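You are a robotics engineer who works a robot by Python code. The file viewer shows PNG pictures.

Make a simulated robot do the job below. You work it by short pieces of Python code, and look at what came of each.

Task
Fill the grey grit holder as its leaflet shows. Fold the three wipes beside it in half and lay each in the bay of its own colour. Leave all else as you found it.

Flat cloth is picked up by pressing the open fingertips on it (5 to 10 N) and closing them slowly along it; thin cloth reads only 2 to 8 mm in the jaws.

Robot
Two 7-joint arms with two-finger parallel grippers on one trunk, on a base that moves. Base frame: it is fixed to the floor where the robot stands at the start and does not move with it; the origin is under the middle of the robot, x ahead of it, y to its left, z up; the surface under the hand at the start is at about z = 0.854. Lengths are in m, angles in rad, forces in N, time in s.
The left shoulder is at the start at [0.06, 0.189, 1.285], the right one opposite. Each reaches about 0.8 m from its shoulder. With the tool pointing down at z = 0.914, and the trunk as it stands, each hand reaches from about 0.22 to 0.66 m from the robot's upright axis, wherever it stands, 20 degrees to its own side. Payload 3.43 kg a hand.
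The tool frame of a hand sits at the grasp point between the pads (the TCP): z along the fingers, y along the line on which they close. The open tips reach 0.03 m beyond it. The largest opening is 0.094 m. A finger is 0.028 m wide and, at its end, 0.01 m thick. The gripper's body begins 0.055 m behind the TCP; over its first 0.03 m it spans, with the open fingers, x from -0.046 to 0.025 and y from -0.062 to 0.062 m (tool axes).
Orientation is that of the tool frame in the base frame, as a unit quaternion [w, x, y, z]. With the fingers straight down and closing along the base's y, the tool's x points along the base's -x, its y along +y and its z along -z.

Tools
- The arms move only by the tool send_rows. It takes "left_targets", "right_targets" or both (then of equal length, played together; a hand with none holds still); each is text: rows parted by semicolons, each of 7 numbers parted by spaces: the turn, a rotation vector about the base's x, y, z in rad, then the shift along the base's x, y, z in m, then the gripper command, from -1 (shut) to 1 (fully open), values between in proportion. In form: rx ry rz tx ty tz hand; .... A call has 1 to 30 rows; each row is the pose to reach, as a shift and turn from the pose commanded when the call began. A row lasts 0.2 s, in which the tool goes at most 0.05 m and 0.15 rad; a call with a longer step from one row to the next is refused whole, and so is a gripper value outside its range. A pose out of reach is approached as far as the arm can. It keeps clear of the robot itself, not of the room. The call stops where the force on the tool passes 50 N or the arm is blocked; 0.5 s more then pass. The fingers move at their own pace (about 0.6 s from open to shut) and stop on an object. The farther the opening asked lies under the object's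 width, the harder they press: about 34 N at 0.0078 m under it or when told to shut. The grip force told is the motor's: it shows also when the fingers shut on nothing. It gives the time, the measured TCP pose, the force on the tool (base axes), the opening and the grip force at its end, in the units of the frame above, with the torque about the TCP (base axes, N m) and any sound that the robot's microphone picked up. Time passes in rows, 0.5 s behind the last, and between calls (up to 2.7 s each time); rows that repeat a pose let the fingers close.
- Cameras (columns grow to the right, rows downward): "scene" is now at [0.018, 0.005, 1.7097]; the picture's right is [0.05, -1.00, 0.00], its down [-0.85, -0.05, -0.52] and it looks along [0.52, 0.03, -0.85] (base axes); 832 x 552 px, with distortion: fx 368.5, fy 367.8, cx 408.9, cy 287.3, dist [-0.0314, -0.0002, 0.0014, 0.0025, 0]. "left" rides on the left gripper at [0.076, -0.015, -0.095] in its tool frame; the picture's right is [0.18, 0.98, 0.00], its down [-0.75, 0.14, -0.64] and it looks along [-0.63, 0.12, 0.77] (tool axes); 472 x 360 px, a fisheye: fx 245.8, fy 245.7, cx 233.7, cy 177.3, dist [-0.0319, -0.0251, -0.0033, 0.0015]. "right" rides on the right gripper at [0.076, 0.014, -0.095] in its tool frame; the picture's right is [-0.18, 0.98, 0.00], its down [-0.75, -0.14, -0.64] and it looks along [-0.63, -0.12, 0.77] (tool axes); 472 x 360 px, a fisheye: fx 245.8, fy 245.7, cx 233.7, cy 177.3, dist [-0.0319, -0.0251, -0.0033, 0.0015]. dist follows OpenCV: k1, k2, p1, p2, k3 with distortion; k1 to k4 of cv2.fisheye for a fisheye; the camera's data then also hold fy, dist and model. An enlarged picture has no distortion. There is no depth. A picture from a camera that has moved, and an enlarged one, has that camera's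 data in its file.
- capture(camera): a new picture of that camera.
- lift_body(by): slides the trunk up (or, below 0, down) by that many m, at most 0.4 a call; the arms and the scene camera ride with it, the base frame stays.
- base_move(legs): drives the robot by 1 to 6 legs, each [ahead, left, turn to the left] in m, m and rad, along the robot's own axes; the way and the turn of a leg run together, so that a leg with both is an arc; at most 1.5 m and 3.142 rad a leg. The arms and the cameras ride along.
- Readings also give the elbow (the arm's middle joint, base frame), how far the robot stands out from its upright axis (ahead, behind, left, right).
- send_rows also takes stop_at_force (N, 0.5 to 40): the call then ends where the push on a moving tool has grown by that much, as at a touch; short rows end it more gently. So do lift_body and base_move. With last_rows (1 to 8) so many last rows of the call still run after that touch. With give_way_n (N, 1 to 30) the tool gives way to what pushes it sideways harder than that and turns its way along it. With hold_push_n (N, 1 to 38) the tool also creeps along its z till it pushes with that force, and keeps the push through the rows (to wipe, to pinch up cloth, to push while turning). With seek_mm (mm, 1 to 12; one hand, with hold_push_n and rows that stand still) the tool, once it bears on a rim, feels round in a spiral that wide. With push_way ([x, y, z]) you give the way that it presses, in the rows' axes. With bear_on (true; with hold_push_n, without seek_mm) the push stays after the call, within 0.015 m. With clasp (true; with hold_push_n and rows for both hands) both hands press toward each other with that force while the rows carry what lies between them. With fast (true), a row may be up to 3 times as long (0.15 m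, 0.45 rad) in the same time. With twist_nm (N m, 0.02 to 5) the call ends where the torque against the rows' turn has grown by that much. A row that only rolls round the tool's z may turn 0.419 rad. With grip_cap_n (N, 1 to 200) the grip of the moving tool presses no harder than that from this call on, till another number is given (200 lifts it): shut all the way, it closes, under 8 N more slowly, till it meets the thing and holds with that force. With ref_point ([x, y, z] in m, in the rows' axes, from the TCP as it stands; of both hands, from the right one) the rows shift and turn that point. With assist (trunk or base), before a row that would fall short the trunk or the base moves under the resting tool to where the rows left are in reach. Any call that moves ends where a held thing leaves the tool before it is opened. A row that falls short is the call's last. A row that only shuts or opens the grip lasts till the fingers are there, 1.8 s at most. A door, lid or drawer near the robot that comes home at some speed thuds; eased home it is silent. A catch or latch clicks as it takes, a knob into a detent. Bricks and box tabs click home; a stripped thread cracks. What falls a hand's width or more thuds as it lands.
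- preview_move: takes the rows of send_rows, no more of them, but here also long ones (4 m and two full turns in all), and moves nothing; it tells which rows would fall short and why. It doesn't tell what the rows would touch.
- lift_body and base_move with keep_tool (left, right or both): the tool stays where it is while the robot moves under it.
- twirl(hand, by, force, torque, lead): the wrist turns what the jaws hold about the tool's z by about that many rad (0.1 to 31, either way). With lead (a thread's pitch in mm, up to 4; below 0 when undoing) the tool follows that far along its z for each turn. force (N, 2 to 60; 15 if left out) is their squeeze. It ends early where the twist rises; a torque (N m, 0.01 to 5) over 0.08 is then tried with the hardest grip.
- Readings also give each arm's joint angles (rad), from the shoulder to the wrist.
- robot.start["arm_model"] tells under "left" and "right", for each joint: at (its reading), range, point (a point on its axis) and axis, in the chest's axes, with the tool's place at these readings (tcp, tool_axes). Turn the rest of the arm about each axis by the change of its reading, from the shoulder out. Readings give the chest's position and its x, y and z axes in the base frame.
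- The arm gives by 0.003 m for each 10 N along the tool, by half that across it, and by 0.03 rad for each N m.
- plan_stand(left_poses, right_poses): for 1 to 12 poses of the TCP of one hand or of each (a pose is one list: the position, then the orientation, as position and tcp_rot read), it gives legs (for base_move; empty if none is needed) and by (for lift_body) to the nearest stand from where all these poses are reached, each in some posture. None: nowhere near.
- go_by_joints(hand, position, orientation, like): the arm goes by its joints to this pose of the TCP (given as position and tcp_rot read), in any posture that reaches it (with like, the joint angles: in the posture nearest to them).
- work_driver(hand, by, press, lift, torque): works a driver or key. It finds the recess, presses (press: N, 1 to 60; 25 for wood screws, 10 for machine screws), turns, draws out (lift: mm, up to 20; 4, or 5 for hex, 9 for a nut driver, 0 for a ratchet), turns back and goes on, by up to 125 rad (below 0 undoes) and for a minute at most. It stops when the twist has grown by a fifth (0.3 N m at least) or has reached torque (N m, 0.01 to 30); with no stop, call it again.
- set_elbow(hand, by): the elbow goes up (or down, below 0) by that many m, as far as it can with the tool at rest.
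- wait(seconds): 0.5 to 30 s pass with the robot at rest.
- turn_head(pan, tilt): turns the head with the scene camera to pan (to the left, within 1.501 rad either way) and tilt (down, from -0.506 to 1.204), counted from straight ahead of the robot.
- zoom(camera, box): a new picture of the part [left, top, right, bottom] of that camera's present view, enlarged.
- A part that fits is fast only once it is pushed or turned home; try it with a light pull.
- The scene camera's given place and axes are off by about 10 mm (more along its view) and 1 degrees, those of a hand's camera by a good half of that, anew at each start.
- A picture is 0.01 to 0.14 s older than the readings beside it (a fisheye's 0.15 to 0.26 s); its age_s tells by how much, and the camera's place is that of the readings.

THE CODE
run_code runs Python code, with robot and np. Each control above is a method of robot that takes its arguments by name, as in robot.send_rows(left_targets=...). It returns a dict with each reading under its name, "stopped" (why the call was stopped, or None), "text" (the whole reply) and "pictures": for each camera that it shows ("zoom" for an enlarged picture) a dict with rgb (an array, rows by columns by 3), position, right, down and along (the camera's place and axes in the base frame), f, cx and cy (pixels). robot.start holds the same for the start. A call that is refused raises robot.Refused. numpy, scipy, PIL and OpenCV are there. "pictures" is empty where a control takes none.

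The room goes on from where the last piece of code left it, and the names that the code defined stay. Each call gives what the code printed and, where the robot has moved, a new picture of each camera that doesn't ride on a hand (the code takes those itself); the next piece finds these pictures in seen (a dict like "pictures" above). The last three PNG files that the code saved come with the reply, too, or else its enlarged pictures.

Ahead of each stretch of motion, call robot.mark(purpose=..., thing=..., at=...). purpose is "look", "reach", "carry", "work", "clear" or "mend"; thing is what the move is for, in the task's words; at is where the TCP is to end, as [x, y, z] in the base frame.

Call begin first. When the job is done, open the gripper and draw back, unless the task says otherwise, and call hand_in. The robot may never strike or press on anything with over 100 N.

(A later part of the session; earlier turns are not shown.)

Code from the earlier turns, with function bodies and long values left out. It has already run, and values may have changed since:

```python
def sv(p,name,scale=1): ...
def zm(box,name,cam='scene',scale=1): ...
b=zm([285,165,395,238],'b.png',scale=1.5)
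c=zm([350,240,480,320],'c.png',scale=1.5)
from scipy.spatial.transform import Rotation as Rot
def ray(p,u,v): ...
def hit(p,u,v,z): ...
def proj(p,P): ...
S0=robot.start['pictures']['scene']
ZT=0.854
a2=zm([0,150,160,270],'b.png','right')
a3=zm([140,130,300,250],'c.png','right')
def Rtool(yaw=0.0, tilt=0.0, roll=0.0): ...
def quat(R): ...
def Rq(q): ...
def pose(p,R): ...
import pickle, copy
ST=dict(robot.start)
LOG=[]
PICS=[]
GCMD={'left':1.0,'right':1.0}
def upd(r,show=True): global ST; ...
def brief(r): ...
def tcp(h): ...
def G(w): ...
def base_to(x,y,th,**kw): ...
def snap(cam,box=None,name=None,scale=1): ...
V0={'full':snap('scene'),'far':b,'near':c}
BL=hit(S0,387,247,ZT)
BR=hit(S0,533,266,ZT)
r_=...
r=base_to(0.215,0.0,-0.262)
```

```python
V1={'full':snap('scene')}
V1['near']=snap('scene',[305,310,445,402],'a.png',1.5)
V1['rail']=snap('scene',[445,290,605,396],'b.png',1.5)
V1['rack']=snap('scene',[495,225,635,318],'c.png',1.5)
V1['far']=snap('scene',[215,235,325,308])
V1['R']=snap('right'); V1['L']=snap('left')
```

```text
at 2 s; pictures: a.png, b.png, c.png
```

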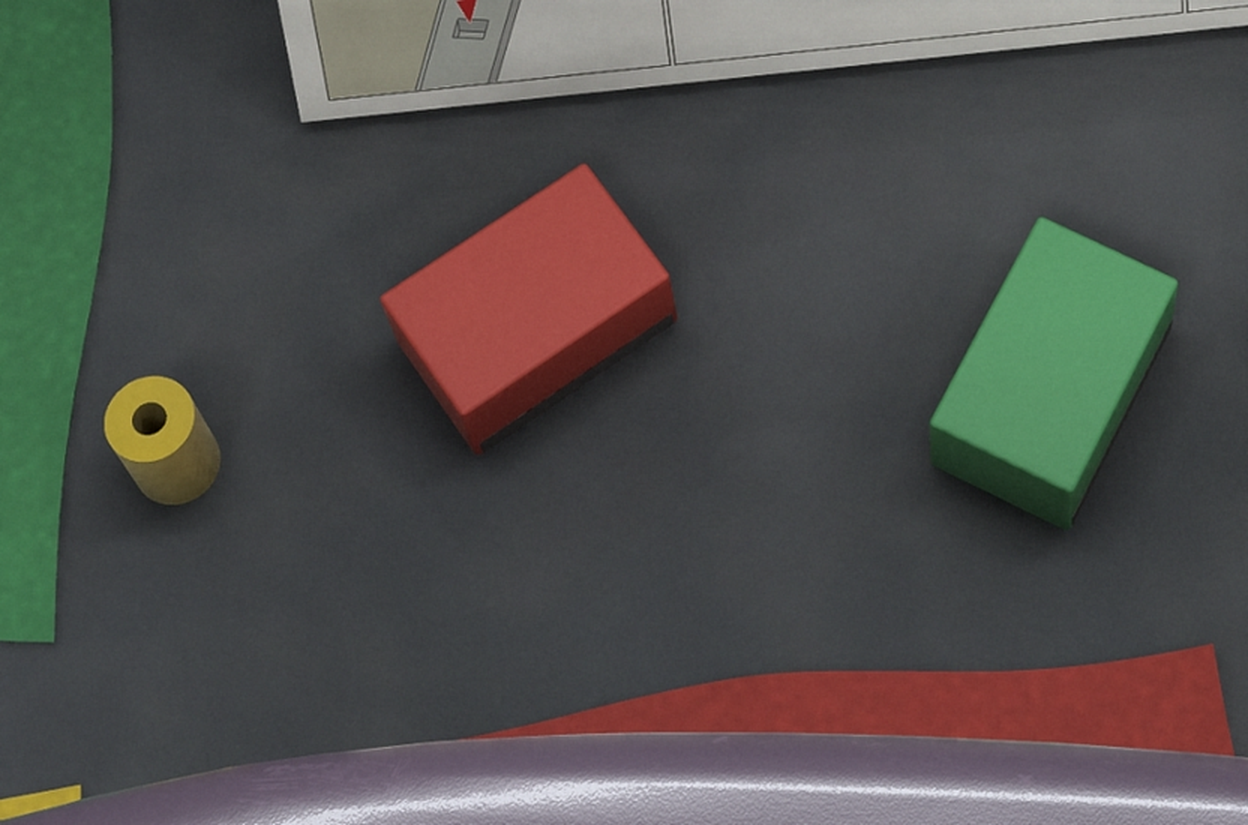

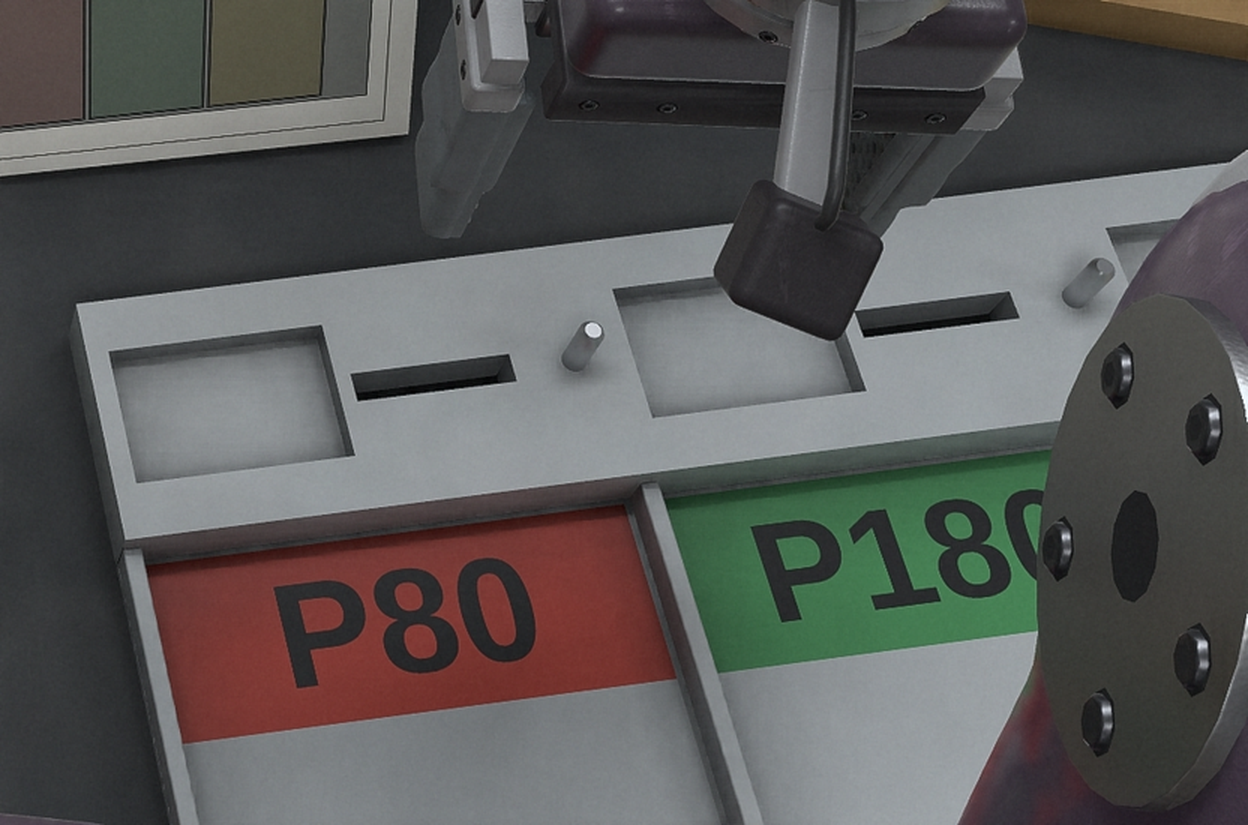

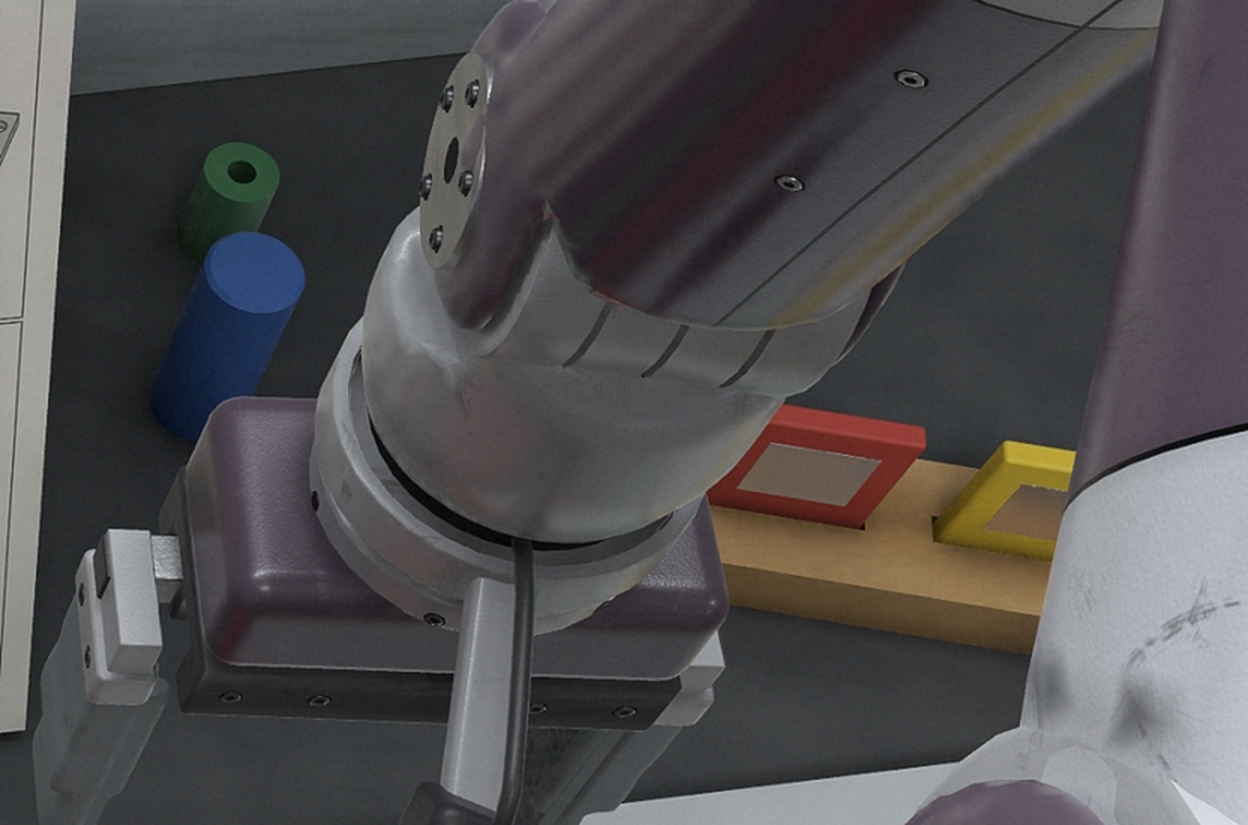

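```python
sv(V1['R'],'a.png',2); sv(V1['L'],'b.png',2); sv(V1['far'],'c.png',1.5)
```

```text
at 2 s; pictures: a.png, b.png, c.png
```

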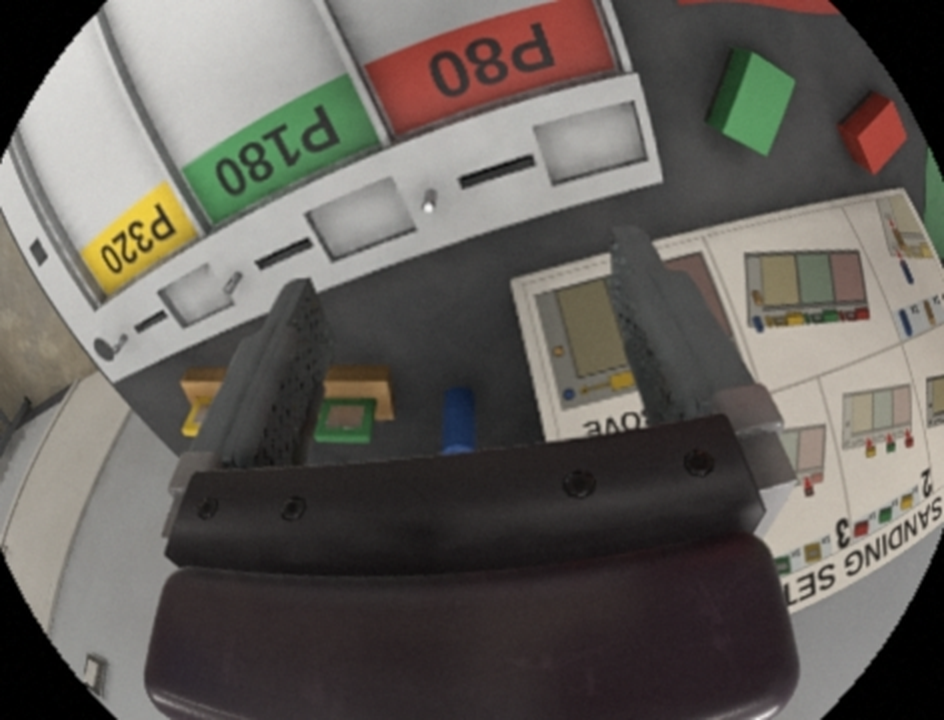

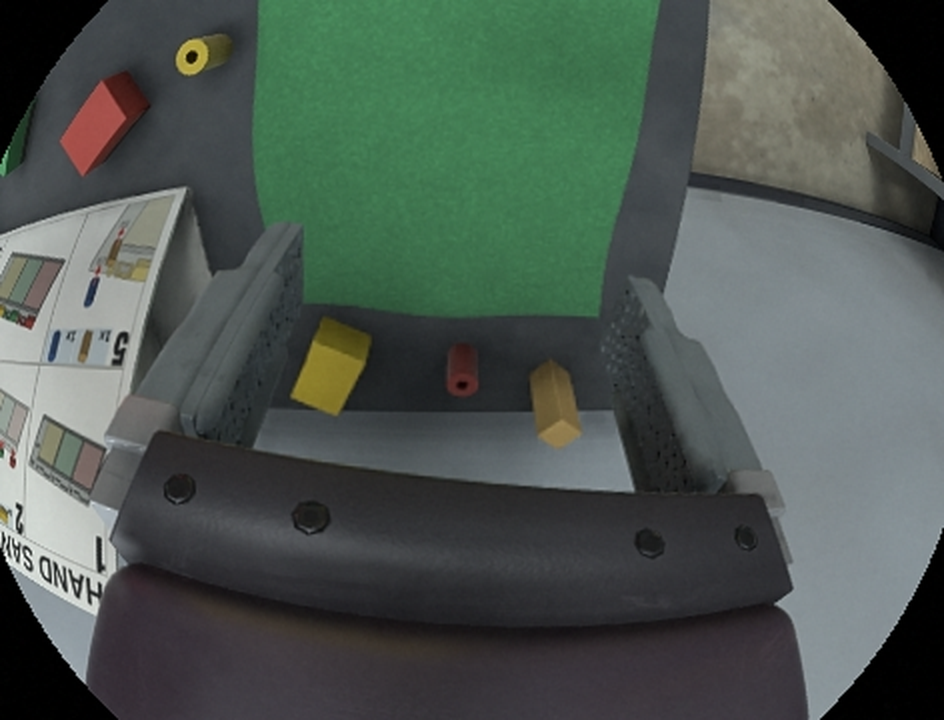

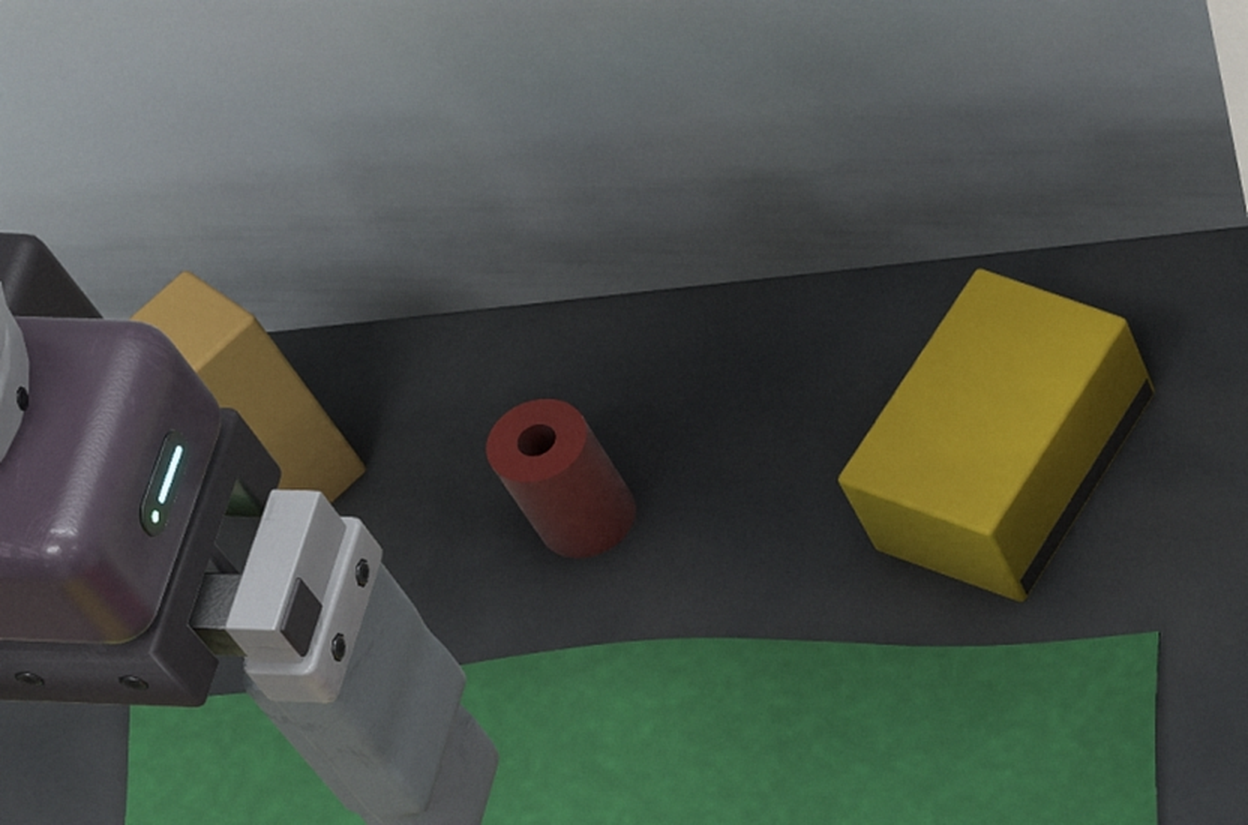

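```python
V1['R1']=snap('right',[205,10,345,150],'a.png',2)
V1['R2']=snap('right',[100,55,240,195],'b.png',2)
V1['R3']=snap('right',[0,90,140,230],'c.png',2)
V1['R4']=snap('right',[335,0,465,130])
V1['L1']=snap('left',[135,110,305,280])
V1['L2']=snap('left',[10,0,140,130])
for k in('R1','R2','R3'): print({kk:v for kk,v in V1[k].items() if kk not in('rgb','st')})
print({kk:v for kk,v in V1['R'].items() if kk not in('rgb','st')})
```

```text
{'position': array([ 0.4211, -0.2652,  1.1733]), 'right': array([ 0.4275,  0.904 , -0.0016]), 'down': array([ 0.6987, -0.3293,  0.6352]), 'along': array([ 0.5737, -0.2727, -0.7724]), 'f': 566.3, 'cx': 98.6, 'cy': 535.4, 'age_s': 0.222, 'cam': 'right', 'id': 11}
{'position': array([ 0.4211, -0.2652,  1.1733]), 'right': array([ 0.4275,  0.904 , -0.0016]), 'down': array([ 0.6987, -0.3293,  0.6352]), 'along': array([ 0.5737, -0.2727, -0.7724]), 'f': 649.9, 'cx': 453.5, 'cy': 417.0, 'age_s': 0.222, 'cam': 'right', 'id': 12}
{'position': array([ 0.4211, -0.2652,  1.1733]), 'right': array([ 0.4275,  0.904 , -0.0016]), 'down': array([ 0.6987, -0.3293,  0.6352]), 'along': array([ 0.5737, -0.2727, -0.7724]), 'f': 327.5, 'cx': 604.2, 'cy': 286.7, 'age_s': 0.222, 'cam': 'right', 'id': 13}
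{'position': array([ 0.4211, -0.2652,  1.1733]), 'right': array([ 0.4275,  0.904 , -0.0016]), 'down': array([ 0.6987, -0.3293,  0.6352]), 'along': array([ 0.5737, -0.2727, -0.7724]), 'f': 245.8, 'cx': 233.7, 'cy': 177.3, 'fy': 245.7, 'dist': array([-0.0319, -0.0251, -0.0033,  0.0015]), 'model': 'fisheye', 'age_s': 0.222, 'cam': 'right', 'id': 9}
at 2 s; pictures: a.png, b.png, c.png
```

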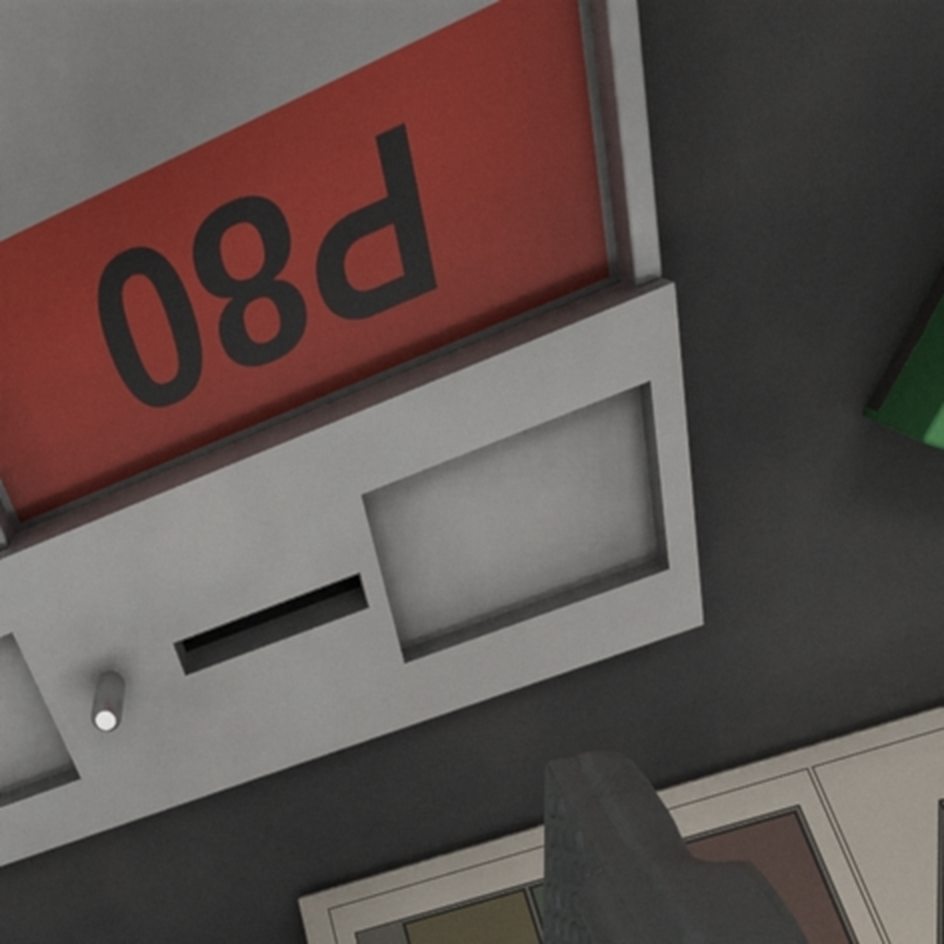

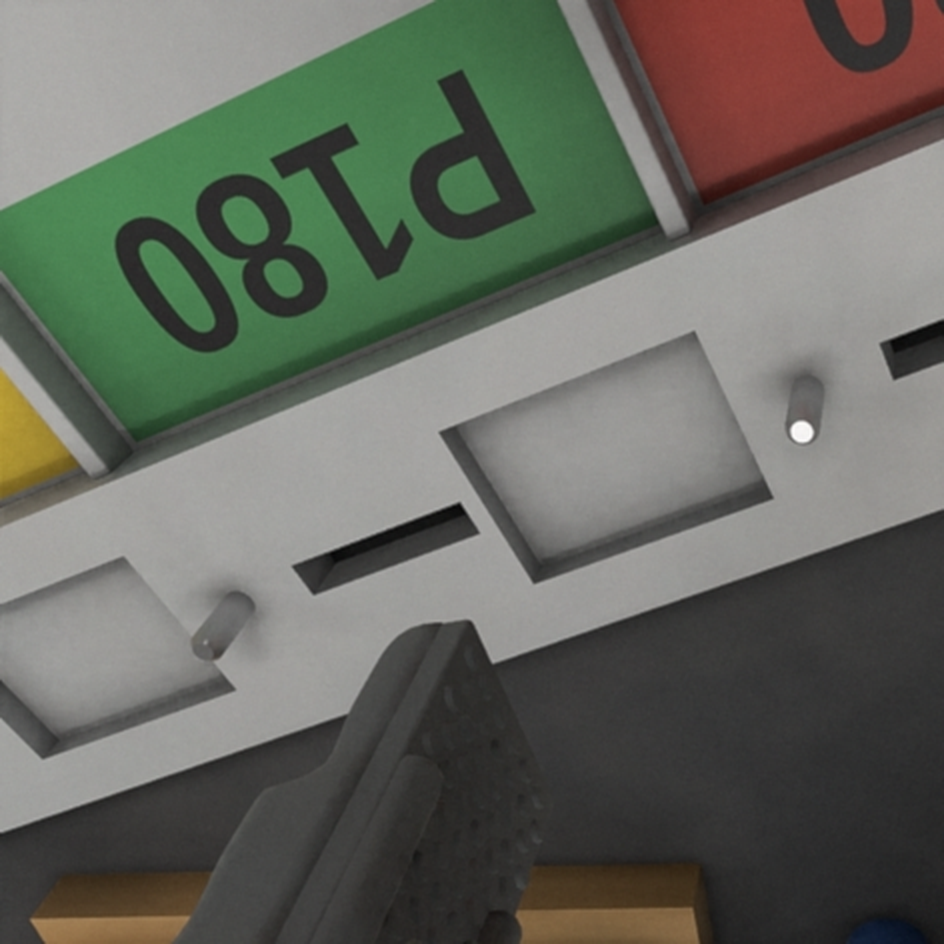

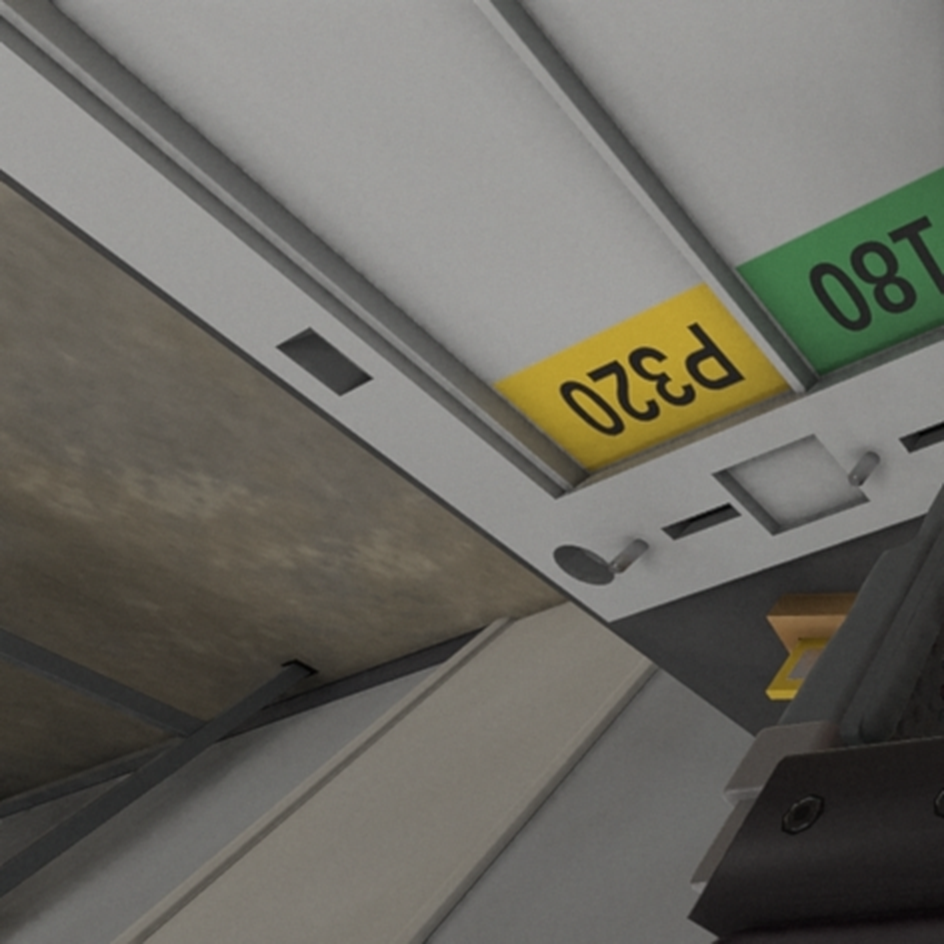

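```python
sv(V1['R4'],'a.png',2); sv(V1['L1'],'b.png',2); sv(V1['L2'],'c.png',2)
```

```text
at 2 s; pictures: a.png, b.png, c.png
```

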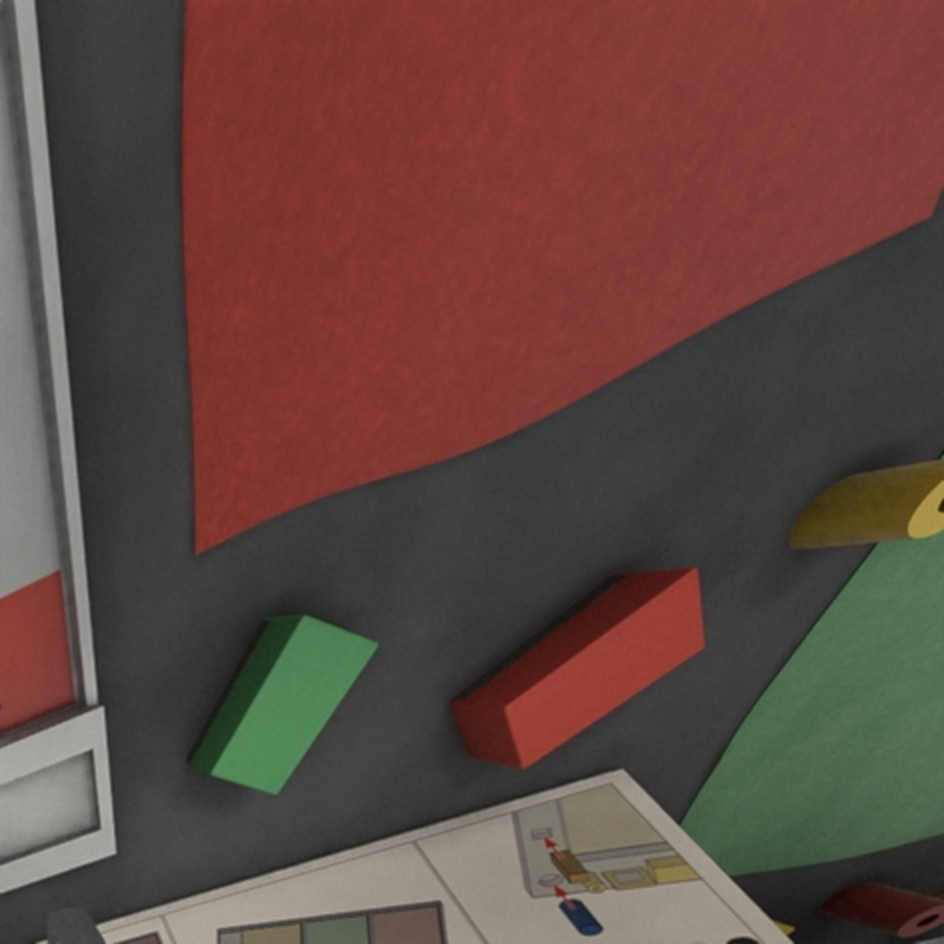

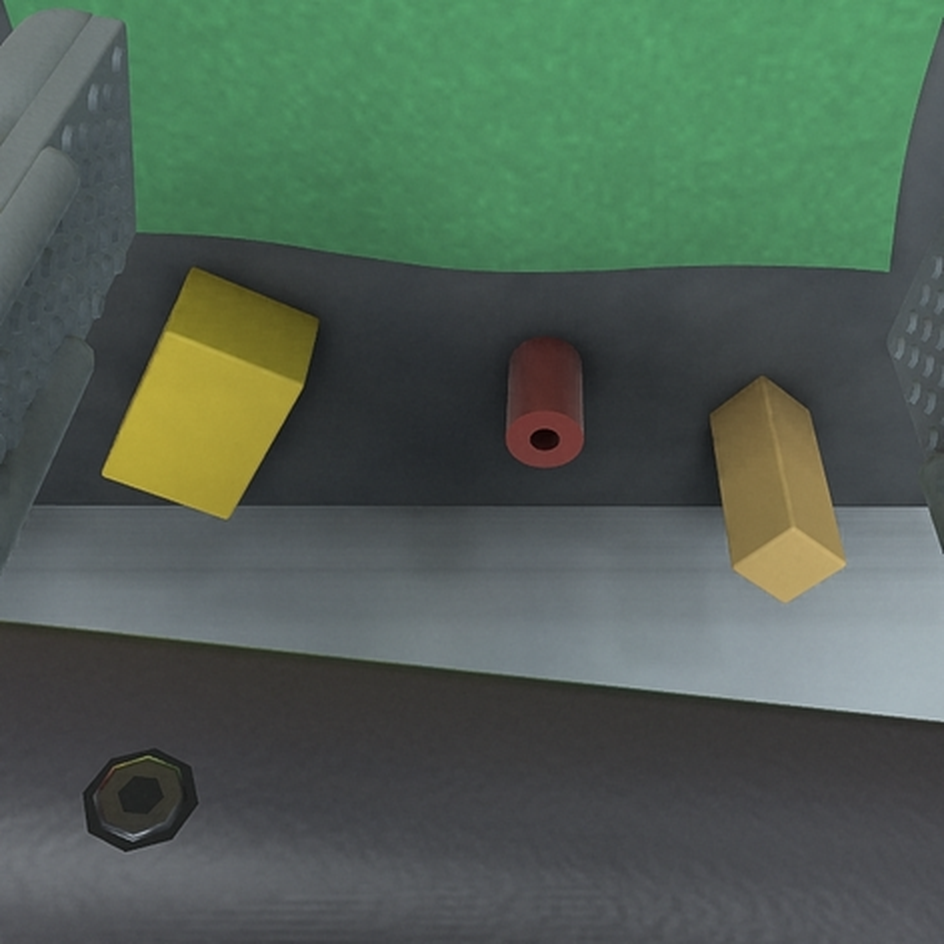

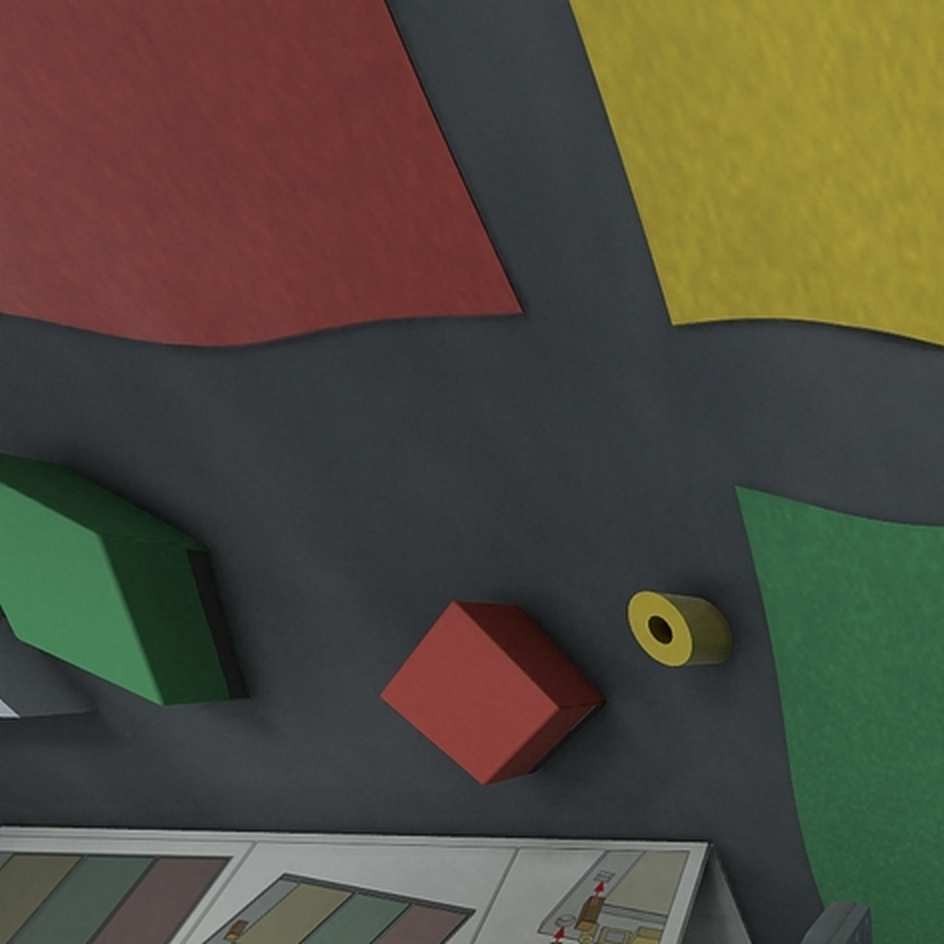

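```python
from scipy.optimize import least_squares
OBS=[]  # (pic, group, name, u, v, sigma_px)
def add(pic,cam,grp,s,d,sig=0.8):
    pic['cam']=cam; pic['grp']=grp
    for n,(u,v) in d.items(): OBS.append((pic,n,(u+0.5)/s-0.5,(v+0.5)/s-0.5,sig))
add(V1['rail'],'scene','S1',1.5,dict(rail_bl=(77,304),rail_fl=(124,541),pk1_bl=(109,351),pk1_br=(322,325),pk1_fr=(354,455),pk1_fl=(137,482),sl1_bl=(351,374),sl1_br=(509,354),sl1_fr=(516,381),sl1_fl=(357,401),pin1=(593,330),pk2_bl=(612,289),pk2_fl=(653,417),pk2_fr=(866,390),sl2_bl=(856,311),sl2_br=(1009,292),sl2_fr=(1019,318),sl2_fl=(864,337),pin2=(1104,267),pk3_bl=(1106,228),leafR=(408,134)))
add(V1['R1'],'right','R1',2,dict(rail_fl=(675,282),rail_bl=(703,625),pk1_fl=(650,382),pk1_bl=(668,568),pk1_br=(405,662),pk1_fr=(362,495),sl1_fl=(361,573),sl1_bl=(369,606),sl1_br=(186,674),sl1_fr=(175,642),pin1=(105,720),pk2_bl=(80,778),pk2_fl=(12,633),leafR=(299,898)))
add(V1['R2'],'right','R1',2,dict(pk2_fl=(695,331),pk2_bl=(773,498),pk2_br=(535,583),pk2_fr=(439,432),sl2_fl=(462,503),sl2_bl=(480,533),sl2_br=(314,594),sl2_fr=(292,566),pin1=(801,431),pin2=(205,648),pk3_fl=(124,557),pk3_bl=(235,689),pk3_br=(44,758),sl1_fr=(880,343),sl1_br=(895,379)))
add(V1['R3'],'right','R1',2,dict(pk3_fl=(815,435),pk3_bl=(870,501),pk3_br=(776,534),pk3_fr=(712,473),sl3_fl=(729,503),sl3_bl=(741,515),sl3_br=(674,540),sl3_fr=(662,528),rail_br=(609,622),hole=(584,564),sq_fl=(311,328),sq_bl=(373,378),sq_br=(341,395),sq_fr=(276,346),sl2_fr=(899,440),sl2_br=(910,452),in_br=(558,497)))
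add(V1['near'],'scene','S1',1.5,dict(g_a=(931,425),g_b=(1072,491),g_c=(1178,283),g_d=(1042,217),g_a0=(932,463),g_b0=(1071,527),r_a=(381,298),r_b=(464,416),r_c=(670,276),r_d=(585,163),r_b0=(480,453),r_c0=(677,316),ytube=(149,418),leafL=(302,122),gw_fr=(55,642),rw_br=(1214,645),yw_br=(81,786)))
add(V1['R4'],'right','R1',2,dict(g_b=(303,615),g_a=(379,643),g_d=(277,794),g_c=(211,774),g_b0=(268,618),g_c0=(188,763),r_b=(697,568),r_a=(705,645),r_d=(524,768),r_c=(505,707),r_c0=(451,703),r_b0=(627,574),rw_br=(196,555),rw_bl=(933,216),leafL=(624,769),rail_fl=(103,706),rail_bl=(116,853),pk1_fl=(92,749),pk1_bl=(100,828)))
add(V1['L2'],'left','L1',2,dict(r_b=(457,601),r_a=(558,709),r_d=(485,785),r_c=(380,696),r_b0=(519,605),r_a0=(605,701),g_a=(102,534),g_d=(162,705),g_a0=(207,549),g_d0=(249,698),ytube=(660,629),rw_bl=(524,313),yw_br=(673,325),gw_fr=(736,486),leafL=(709,843)))
add(V1['L1'],'left','L1',2,dict(y_b=(165,334),y_a=(305,384),y_d=(228,519),y_c=(102,475),y_b0=(192,267),y_a0=(319,320),rtube=(545,438),s_f=(794,526),s_l=(846,564),s_b=(786,603),s_r=(733,568),s_f0=(763,376),s_r0=(710,416),s_l0=(810,412),gw_bl=(889,271)))
add(V1['far'],'scene','S1',1.5,dict(y_a=(839,479),y_b=(993,535),y_c=(1126,318),y_d=(979,268),y_a0=(877,549),y_b0=(1025,601),y_c0=(1154,387),rtube=(536,440),s_b=(186,271),s_r=(255,317),s_r0=(365,469),gw_br=(1159,632)))
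add(V0['far'],'scene','S0',1.5,dict(s_b=(285,119),s_r=(333,166),s_f=(260,205),s_l=(212,159),s_f0=(318,381),s_r0=(386,343),s_l0=(272,339),rtube=(535,326),y_a=(777,408),y_b=(893,476),y_c=(1047,331),y_d=(933,267),y_a0=(792,489),y_b0=(906,555),y_c0=(1055,416),gw_bl=(159,480),gw_br=(1014,602)))
add(V0['near'],'scene','S0',1.5,dict(r_a=(390,241),r_b=(443,353),r_c=(661,280),r_d=(606,169),r_b0=(447,411),r_c0=(660,341),g_a=(876,459),g_b=(994,545),g_c=(1143,391),g_d=(1025,307),g_a0=(868,517),g_b0=(986,601),ytube=(157,291),leafL=(352,97),gw_fr=(25,479),yw_br=(21,602),rw_bl=(204,630),rw_br=(1097,730)))
add(V0['Rz'],'right','R0',1,dict(rail_fl=(399,122),rail_bl=(398,234),pk1_fl=(386,155),pk1_bl=(386,213),pk1_br=(273,222),pk1_fr=(265,165),sl1_fl=(260,189),sl1_bl=(261,202),sl1_br=(175,208),sl1_fr=(174,195),leafR=(212,283)),1.0)
add(a2,'right','R0',1,dict(sq_fl=(148,79),sq_bl=(170,99),sq_br=(150,102),sq_fr=(129,82),hole=(242,175),pk3_fl=(365,153),pk3_bl=(377,176),pk3_br=(335,180),pk3_fr=(317,157),rail_br=(247,196)),1.0)
add(V0['L'],'left','L0',2,dict(yw_br=(171,265),yw_bl=(469,321),gw_fl=(458,375),rw_bl=(123,255),ytube=(143,362),r_b=(53,349),r_a=(82,339)) if False else dict(yw_br=(171,265),yw_bl=(469,321),gw_fl=(458,375),rw_bl=(123,255),ytube=(143,362)),0.8)
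add(V0['tab'],'scene','S0',1,dict(gw_bl=(296,93),gw_br=(476,118),gw_fr=(426,280),gw_fl=(225,248),yw_bl=(213,290),yw_br=(424,310),yw_fr=(374,530),rw_bl=(470,318),rw_br=(689,342),rail_bl=(743,246),leafL=(506,186)),1.0)
def zclass(n):
    if n.startswith(('rail','pk','sl','sq','hole','in_')): return 'rail'
    if n.startswith('pin'): return 'pin'
    if n[:2] in('r_','g_','y_','s_') and n.endswith('0'): return 'tab'
    if n[:2] in('r_','g_','y_'): return 'blk'
    if n[:2]=='s_': return 'stick'
    if n.endswith('tube'): return 'tube'
    if n[1:3]=='w_': return 'wipe'
    return n
ZC0=dict(rail=0.874,pin=0.894,tab=0.854,blk=0.886,stick=0.924,tube=0.894,wipe=0.856)
def corr(pic,dc,dg=None):
    q=dict(pic); A=np.stack([pic['right'],pic['down'],pic['along']],1)
    U,_,Vt=np.linalg.svd(A); A=U@Vt
    pos=np.array(pic['position'])+A@dc[:3]; A=A@Rot.from_rotvec(dc[3:]).as_matrix()
    if dg is not None:
        pos=pos+dg[:3]; A=Rot.from_rotvec(dg[3:]).as_matrix()@A
    q['position']=pos; q['right'],q['down'],q['along']=A[:,0],A[:,1],A[:,2]; return q
def key(n): return n[:-1] if (n[:2] in('r_','g_','y_','s_') and n.endswith('0')) else n
def BA(verbose=True):
    global CAL,GRP,PT,ZC
    names=sorted({key(o[1]) for o in OBS}); zs=sorted({zclass(o[1]) for o in OBS}); grps=sorted({o[0]['grp'] for o in OBS}); cams=['scene','left','right']
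    init={}
    for o in OBS: init.setdefault(key(o[1]),hit(o[0],o[2],o[3],ZC0.get(zclass(o[1]),0.856))[:2])
    x0=np.concatenate([np.zeros(18),np.zeros(6*len(grps)),[ZC0.get(z,0.856) for z in zs],np.concatenate([init[n] for n in names])])
    o1=18+6*len(grps); o2=o1+len(zs)
    byp={}
    for o in OBS: byp.setdefault(id(o[0]),[]).append(o)
    pre=[(L[0][0],np.array([names.index(key(o[1])) for o in L]),np.array([zs.index(zclass(o[1])) for o in L]),np.array([[o[2],o[3]] for o in L]),np.array([o[4] for o in L]),[o[1] for o in L]) for L in byp.values()]
    def res(x,det=False):
        out=[]; XY=x[o2:].reshape(-1,2); Z=x[o1:o2]
        for pic,ni,zi,uv,sg,nn in pre:
            ci=cams.index(pic['cam']); gi=grps.index(pic['grp'])
            q=corr(pic,x[6*ci:6*ci+6],x[18+6*gi:24+6*gi])
            e=proj(q,np.column_stack([XY[ni],Z[zi]]))-uv
            if det:
                print(pic['grp'],'rms %.2f'%np.sqrt((e**2).mean()),[(n,ee.round(1).tolist()) for n,ee in zip(nn,e) if np.abs(ee).max()>2])
            out.append((e/sg[:,None]).ravel())
        out.append(x[0:6]/np.array([.006,.006,.01,.012,.012,.012])); out.append(x[6:18]/np.tile([.004,.004,.005,.007,.007,.007],2))
        for gi,g in enumerate(grps):
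            out.append(x[18+6*gi:24+6*gi]/(np.array([.001]*3+[.002]*3) if g[0]=='S' else np.array([.002]*3+[.004]*3)))
        out.append([(Z[zs.index('tab')]-0.854)/0.002])
        return np.concatenate(out)
    s=least_squares(res,x0,x_scale=0.001,loss='soft_l1',f_scale=2); x=s.x
    CAL={c_:x[6*i:6*i+6] for i,c_ in enumerate(cams)}; GRP={g:x[18+6*i:24+6*i] for i,g in enumerate(grps)}
    ZC=dict(zip(zs,x[o1:o2])); PT=dict(zip(names,x[o2:].reshape(-1,2)))
    if verbose:
        res(x,True)
        for k,v in {**CAL,**GRP}.items(): print(k,v*1000)
        print({k:round(v,4) for k,v in ZC.items()})
BA()
def rect(ns):
    P=np.array([PT[n] for n in ns]); c_=P.mean(0); e1=(P[1]-P[0]+P[2]-P[3])/2; e2=(P[3]-P[0]+P[2]-P[1])/2
    print(ns[0],c_,'e1 %.4f @%.1f  e2 %.4f @%.1f'%(np.linalg.norm(e1),np.degrees(np.arctan2(e1[1],e1[0])),np.linalg.norm(e2),np.degrees(np.arctan2(e2[1],e2[0])))); return c_
for n in('pk1','pk2','pk3','sl1','sl2','sl3','sq'): rect([n+'_fl',n+'_bl',n+'_br',n+'_fr'])
for n in 'rgy': rect([n+'_b',n+'_a',n+'_d',n+'_c'])
rect(['s_f','s_l','s_b','s_r'])
for n in PT:
    if n.startswith(('pin','hole','rail','leaf','in_')) or 'tube' in n or n[1:3]=='w_': print(n,PT[n])
```

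```text
S1 rms 0.27 []
R1 rms 0.26 []
R1 rms 0.23 []
R1 rms 0.33 []
S1 rms 0.49 []
R1 rms 1.00 [('r_b0', [-5.4, 0.3])]
L1 rms 0.53 []
L1 rms 0.48 []
S1 rms 0.49 []
S0 rms 0.66 [('y_c0', [0.3, -3.1])]
S0 rms 0.42 []
R0 rms 1.30 [('rail_fl', [0.8, 5.5])]
R0 rms 0.90 [('pk3_bl', [3.1, 0.7])]
L0 rms 0.39 []
S0 rms 0.51 []
scene [  6.4017  -1.4432 -14.3582 -15.204   -4.0194   7.973 ]
left [-1.3562 -1.5197  0.6906  7.8461 -3.4511  2.2788]
right [ 1.5004  3.1538 -7.8578 -6.4104  1.5386 -0.9403]
L0 [ 0.4249 -0.2595 -0.4558 -0.2978 -0.6968 -0.0718]
L1 [-0.5845  0.0424  0.1281  0.2686  3.0545 -1.2027]
R0 [ 2.3785  0.0924  0.0805  0.0797  0.0094 -0.6628]
R1 [-2.1545  0.8132  1.2056 -0.721  -1.8367  1.232 ]
S0 [-0.0466 -0.2417  0.1321 -0.4434 -0.1426 -0.2173]
S1 [ 0.0487  0.0719 -0.0114  0.7472  0.3332  0.0933]
{'blk': np.float64(0.8841), 'leafL': np.float64(0.8563), 'leafR': np.float64(0.854), 'pin': np.float64(0.897), 'rail': np.float64(0.8751), 'stick': np.float64(0.9203), 'tab': np.float64(0.8525), 'tube': np.float64(0.8876), 'wipe': np.float64(0.8529)}
pk1_fl [ 0.5235 -0.2225] e1 0.0443 @-4.8  e2 0.0695 @-94.7
pk2_fl [ 0.5099 -0.3878] e1 0.0444 @-4.4  e2 0.0694 @-94.7
pk3_fl [ 0.4963 -0.5526] e1 0.0443 @-5.0  e2 0.0682 @-94.9
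sl1_fl [ 0.5181 -0.288 ] e1 0.0092 @-6.3  e2 0.0517 @-94.8
sl2_fl [ 0.5045 -0.4535] e1 0.0089 @-5.3  e2 0.0514 @-94.8
sl3_fl [ 0.4909 -0.619 ] e1 0.0088 @-7.4  e2 0.0504 @-94.7
sq_fl [ 0.3488 -0.7007] e1 0.0261 @-5.3  e2 0.0251 @-94.4
r_b [0.5771 0.0431] e1 0.0417 @24.8  e2 0.0668 @-65.5
g_b [ 0.5281 -0.0946] e1 0.0417 @51.1  e2 0.0665 @-39.2
y_b [0.8211 0.1783] e1 0.0420 @56.3  e2 0.0670 @-33.5
s_f [0.8563 0.3561] e1 0.0238 @43.9  e2 0.0237 @-46.5
gw_bl [0.7997 0.3944]
gw_br [0.7652 0.1475]
gw_fl [0.5499 0.429 ]
gw_fr [0.5163 0.1836]
hole [ 0.4825 -0.7111]
in_br [ 0.4453 -0.6765]
leafL [0.6532 0.1007]
leafR [ 0.612  -0.3163]
pin1 [ 0.5149 -0.3348]
pin2 [ 0.501  -0.5001]
rail_bl [ 0.5667 -0.1839]
rail_br [ 0.5212 -0.7431]
rail_fl [ 0.4868 -0.1771]
rtube [0.8298 0.2851]
rw_bl [0.47   0.1275]
rw_br [ 0.45   -0.1203]
ytube [0.5597 0.1469]
yw_bl [0.4925 0.4284]
yw_br [0.4765 0.1798]
yw_fr [0.2265 0.1982]
at 2 s; pictures: none, as the robot has not moved
```

```python
def C(p):
    return corr(p,CAL[p['cam']],GRP.get(p.get('grp'),None))
def tri(obs):
    A=np.zeros((3,3)); b_=np.zeros(3)
    for p,u,v in obs:
        q=C(p); r=ray(q,u,v); M=np.eye(3)-np.outer(r,r); A+=M; b_+=M@q['position']
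    X=np.linalg.solve(A,b_); return X
print(tri([(V0['full'],391,139),(V1['full'],318,211)]),tri([(V0['full'],560,155),(V1['full'],505,195)]))
print(tri([(V0['full'],293,183),(V1['full'],219,264)]))
for u,v in[(240,172),(255,272)]: print(hit(C(V1['rack']),u/1.5,v/1.5,0.8876),hit(C(V1['rack']),u/1.5,v/1.5,0.92))
from scipy.spatial.transform import Slerp
def curve(pts,rad=0.04,n=400):
    # polyline with rounded corners -> dense points and waypoint-parameter
    pts=[np.array(p,float) for p in pts]; out=[pts[0]]; par=[0.]
    for i in range(1,len(pts)):
        a_,b_=pts[i-1],pts[i]
        if i<len(pts)-1:
            c_=pts[i+1]; l1=np.linalg.norm(b_-a_); l2=np.linalg.norm(c_-b_)
            rr=rad[i-1] if hasattr(rad,'__len__') else rad
            r1=min(rr,l1*0.5); r2=min(rr,l2*0.5)
            f1=r1/max(l1,1e-9); f2=r2/max(l2,1e-9)
            p1=b_+(a_-b_)*f1; p2=b_+(c_-b_)*f2; s0=out[-1].copy(); q0=par[-1]
            for t in np.linspace(0,1,40)[1:]: out.append(s0+(p1-s0)*t); par.append(q0+(i-f1-q0)*t)
            for t in np.linspace(0,1,40)[1:]: out.append((1-t)**2*p1+2*t*(1-t)*b_+t*t*p2); par.append(i-f1+(f1+f2)*t)
        else:
            s0=out[-1].copy(); q0=par[-1]
            for t in np.linspace(0,1,40)[1:]: out.append(s0+(b_-s0)*t); par.append(q0+(i-q0)*t)
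    return np.array(out),np.array(par)
def plan(h,wps,v=0.04,w=0.13,n=None,rad=0.04,start=None,ease=True):
    # wps: list of (p,R,g); None keeps the previous value
    p0,R0_=tcp(h) if start is None else start
    P=[p0]; Rs=[R0_]; gs=[GCMD[h]]
    for p,R,g in wps:
        P.append(P[-1] if p is None else np.array(p,float)); Rs.append(Rs[-1] if R is None else R); gs.append(gs[-1] if g is None else g)
    D,par=curve(P,rad); sl=Slerp(np.arange(len(Rs)),Rot.from_matrix(np.array(Rs))); RR=sl(np.clip(par,0,len(Rs)-1))
    ds=np.maximum(np.linalg.norm(np.diff(D,axis=0),axis=1)/v,(RR[1:]*RR[:-1].inv()).magnitude()/w)+1e-7
    S=np.concatenate([[0],np.cumsum(ds)])
    def prof(n):
        wt=np.ones(n)
        if ease and n>=3: wt[0]=0.55; wt[-1]=0.45
        if ease and n>=6: wt[1]=0.9; wt[-2]=0.8
        return wt
    if n is None:
        n=1
        while prof(n).sum()<S[-1]: n+=1
    s=np.cumsum(prof(n))/prof(n).sum()*S[-1]
    pp=np.stack([np.interp(s,S,D[:,k]) for k in range(3)],1); pr=np.interp(s,S,par); Rr=sl(np.clip(pr,0,len(Rs)-1)); gg=np.interp(pr,np.arange(len(gs)),gs)
    rv=(Rr*Rot.from_matrix(R0_).inv()).as_rotvec()
    return np.column_stack([rv,pp-p0,gg])
def txt(rows): return '; '.join(' '.join('%.5f'%x for x in r) for r in rows)
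def mk(left=None,right=None,**kw):
    d={h:wp for h,wp in(('left',left),('right',right)) if wp is not None}
    n=kw.pop('n',None) or max(len(plan(h,wp,**kw)) for h,wp in d.items())
    return {h:plan(h,wp,n=n,**kw) for h,wp in d.items()}
def prev(rows):
    r=robot.preview_move(**{h+'_targets':txt(x) for h,x in rows.items()}); print('rows',len(next(iter(rows.values()))),r['text']); return 'every row is in reach' in r['text']
def send(rows,**kw):
    r=robot.send_rows(**{h+'_targets':txt(x) for h,x in rows.items()},**kw)
    for h,x in rows.items(): GCMD[h]=float(x[-1][6])
    return upd(r)
rad=np.radians
rows=mk(left=[([0.75,0.26,1.03],Rtool(rad(-26)),G(0.08)),([0.815,0.185,0.965],Rtool(rad(-33.6)),G(0.066))],right=[([0.53,-0.05,1.02],Rtool(rad(-52)),G(0.08)),([0.577,0.043,0.955],Rtool(rad(-65.3)),G(0.066))],rad=0.08)
prev(rows)
prev(mk(left=[([0.821,0.178,0.896],Rtool(rad(-33.6)),G(0.066))],right=[([0.577,0.043,0.896],Rtool(rad(-65.3)),G(0.066))]))
p=snap('left',[20,70,160,210],'a.png',2)
```

```text
[0.8158 0.087  1.1038] [ 0.763  -0.3313  1.113 ]
[0.9649 0.4559 0.7945]
[ 0.7741 -0.4383  0.8876] [ 0.7527 -0.4214  0.92  ]
[ 0.7361 -0.4288  0.8876] [ 0.7162 -0.4122  0.92  ]
rows 11 every row is in reach
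rows 12 every row is in reach
at 2 s; pictures: scene, a.png
```

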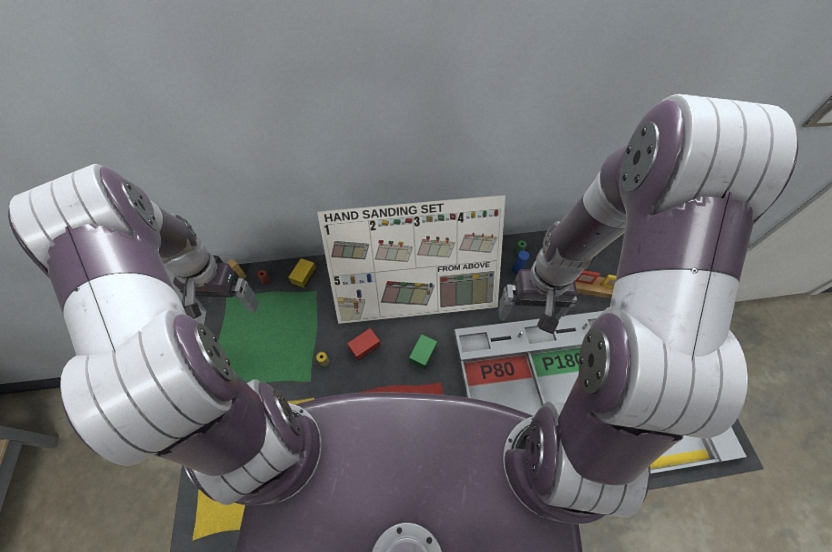

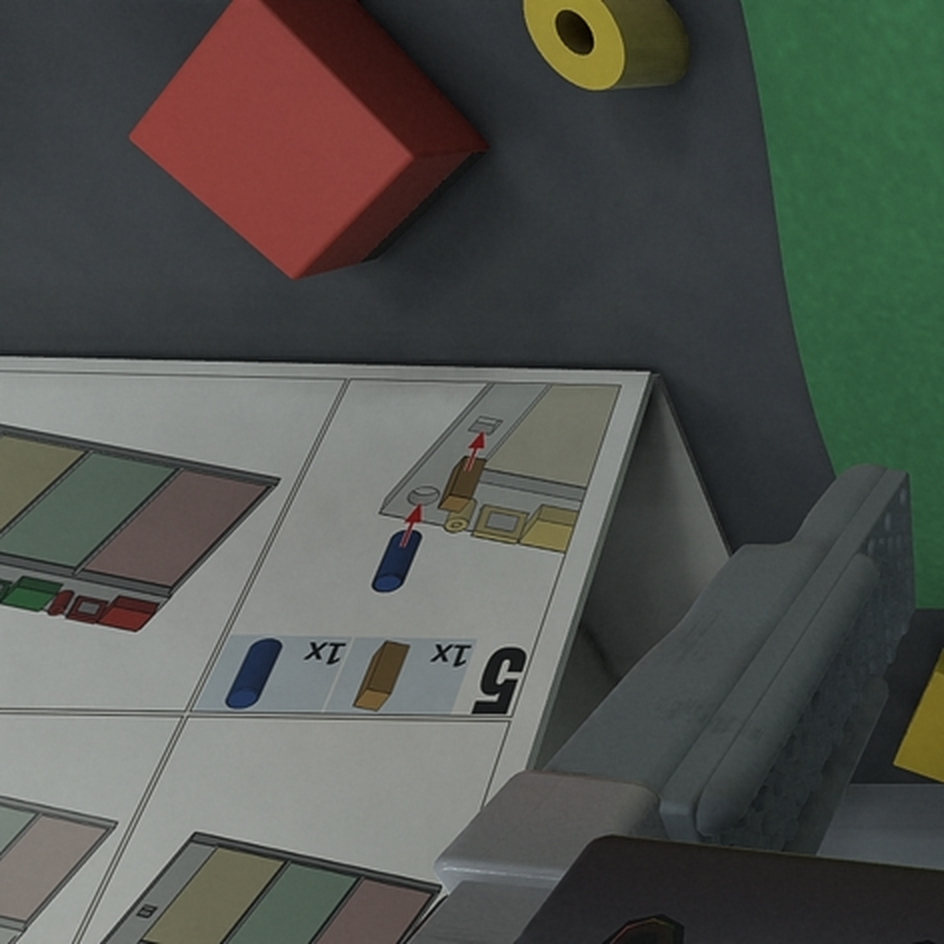

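```python
rows=mk(left=[([0.75,0.26,1.02],Rtool(rad(-26)),G(0.08)),([0.812,0.190,0.95],Rtool(rad(-33.6)),G(0.066))],right=[([0.53,-0.05,1.02],Rtool(rad(-52)),G(0.08)),([0.577,0.043,0.945],Rtool(rad(-65.3)),G(0.066))],rad=0.08)
robot.mark(purpose='reach',thing='red sanding block (right hand), yellow sanding block (left hand)',at=[0.577,0.043,0.945])
r=send(rows)
V2={}
V2['R']=snap('right',None,'a.png',2); V2['L']=snap('left',None,'b.png',2); V2['full']=snap('scene')
print(ST['chest position'],ST['left_joint angles'],ST['right_joint angles'])
```

```text
t=5.8 stopped=None
 left p=[0.8094 0.1898 0.952 ] yaw=-33.6 z=[ 0.001 -0.002 -1.   ] F=[ 0.4 -0.1 -0.7] M=[0.02 0.05 0.  ] w=0.0657 gf=0.0
 right p=[0.5749 0.0427 0.9458] yaw=-65.3 z=[-0.002  0.001 -1.   ] F=[ 0.   0.  -0.1] M=[ 0.    0.   -0.01] w=0.0650 gf=0.1
  left joints allow a turn about the tool's z of: [2.269, -3.491]
  right joints allow a turn about the tool's z of: [1.222, -4.712]
[0.2132, 0.0056, 1.2846] [0.297, 0.929, 0.693, 0.789, 0.003, 0.728, -0.625] [-0.848, 0.946, 0.333, 1.478, 0.002, 0.382, 1.728]
at 6 s; pictures: scene, a.png, b.png
```

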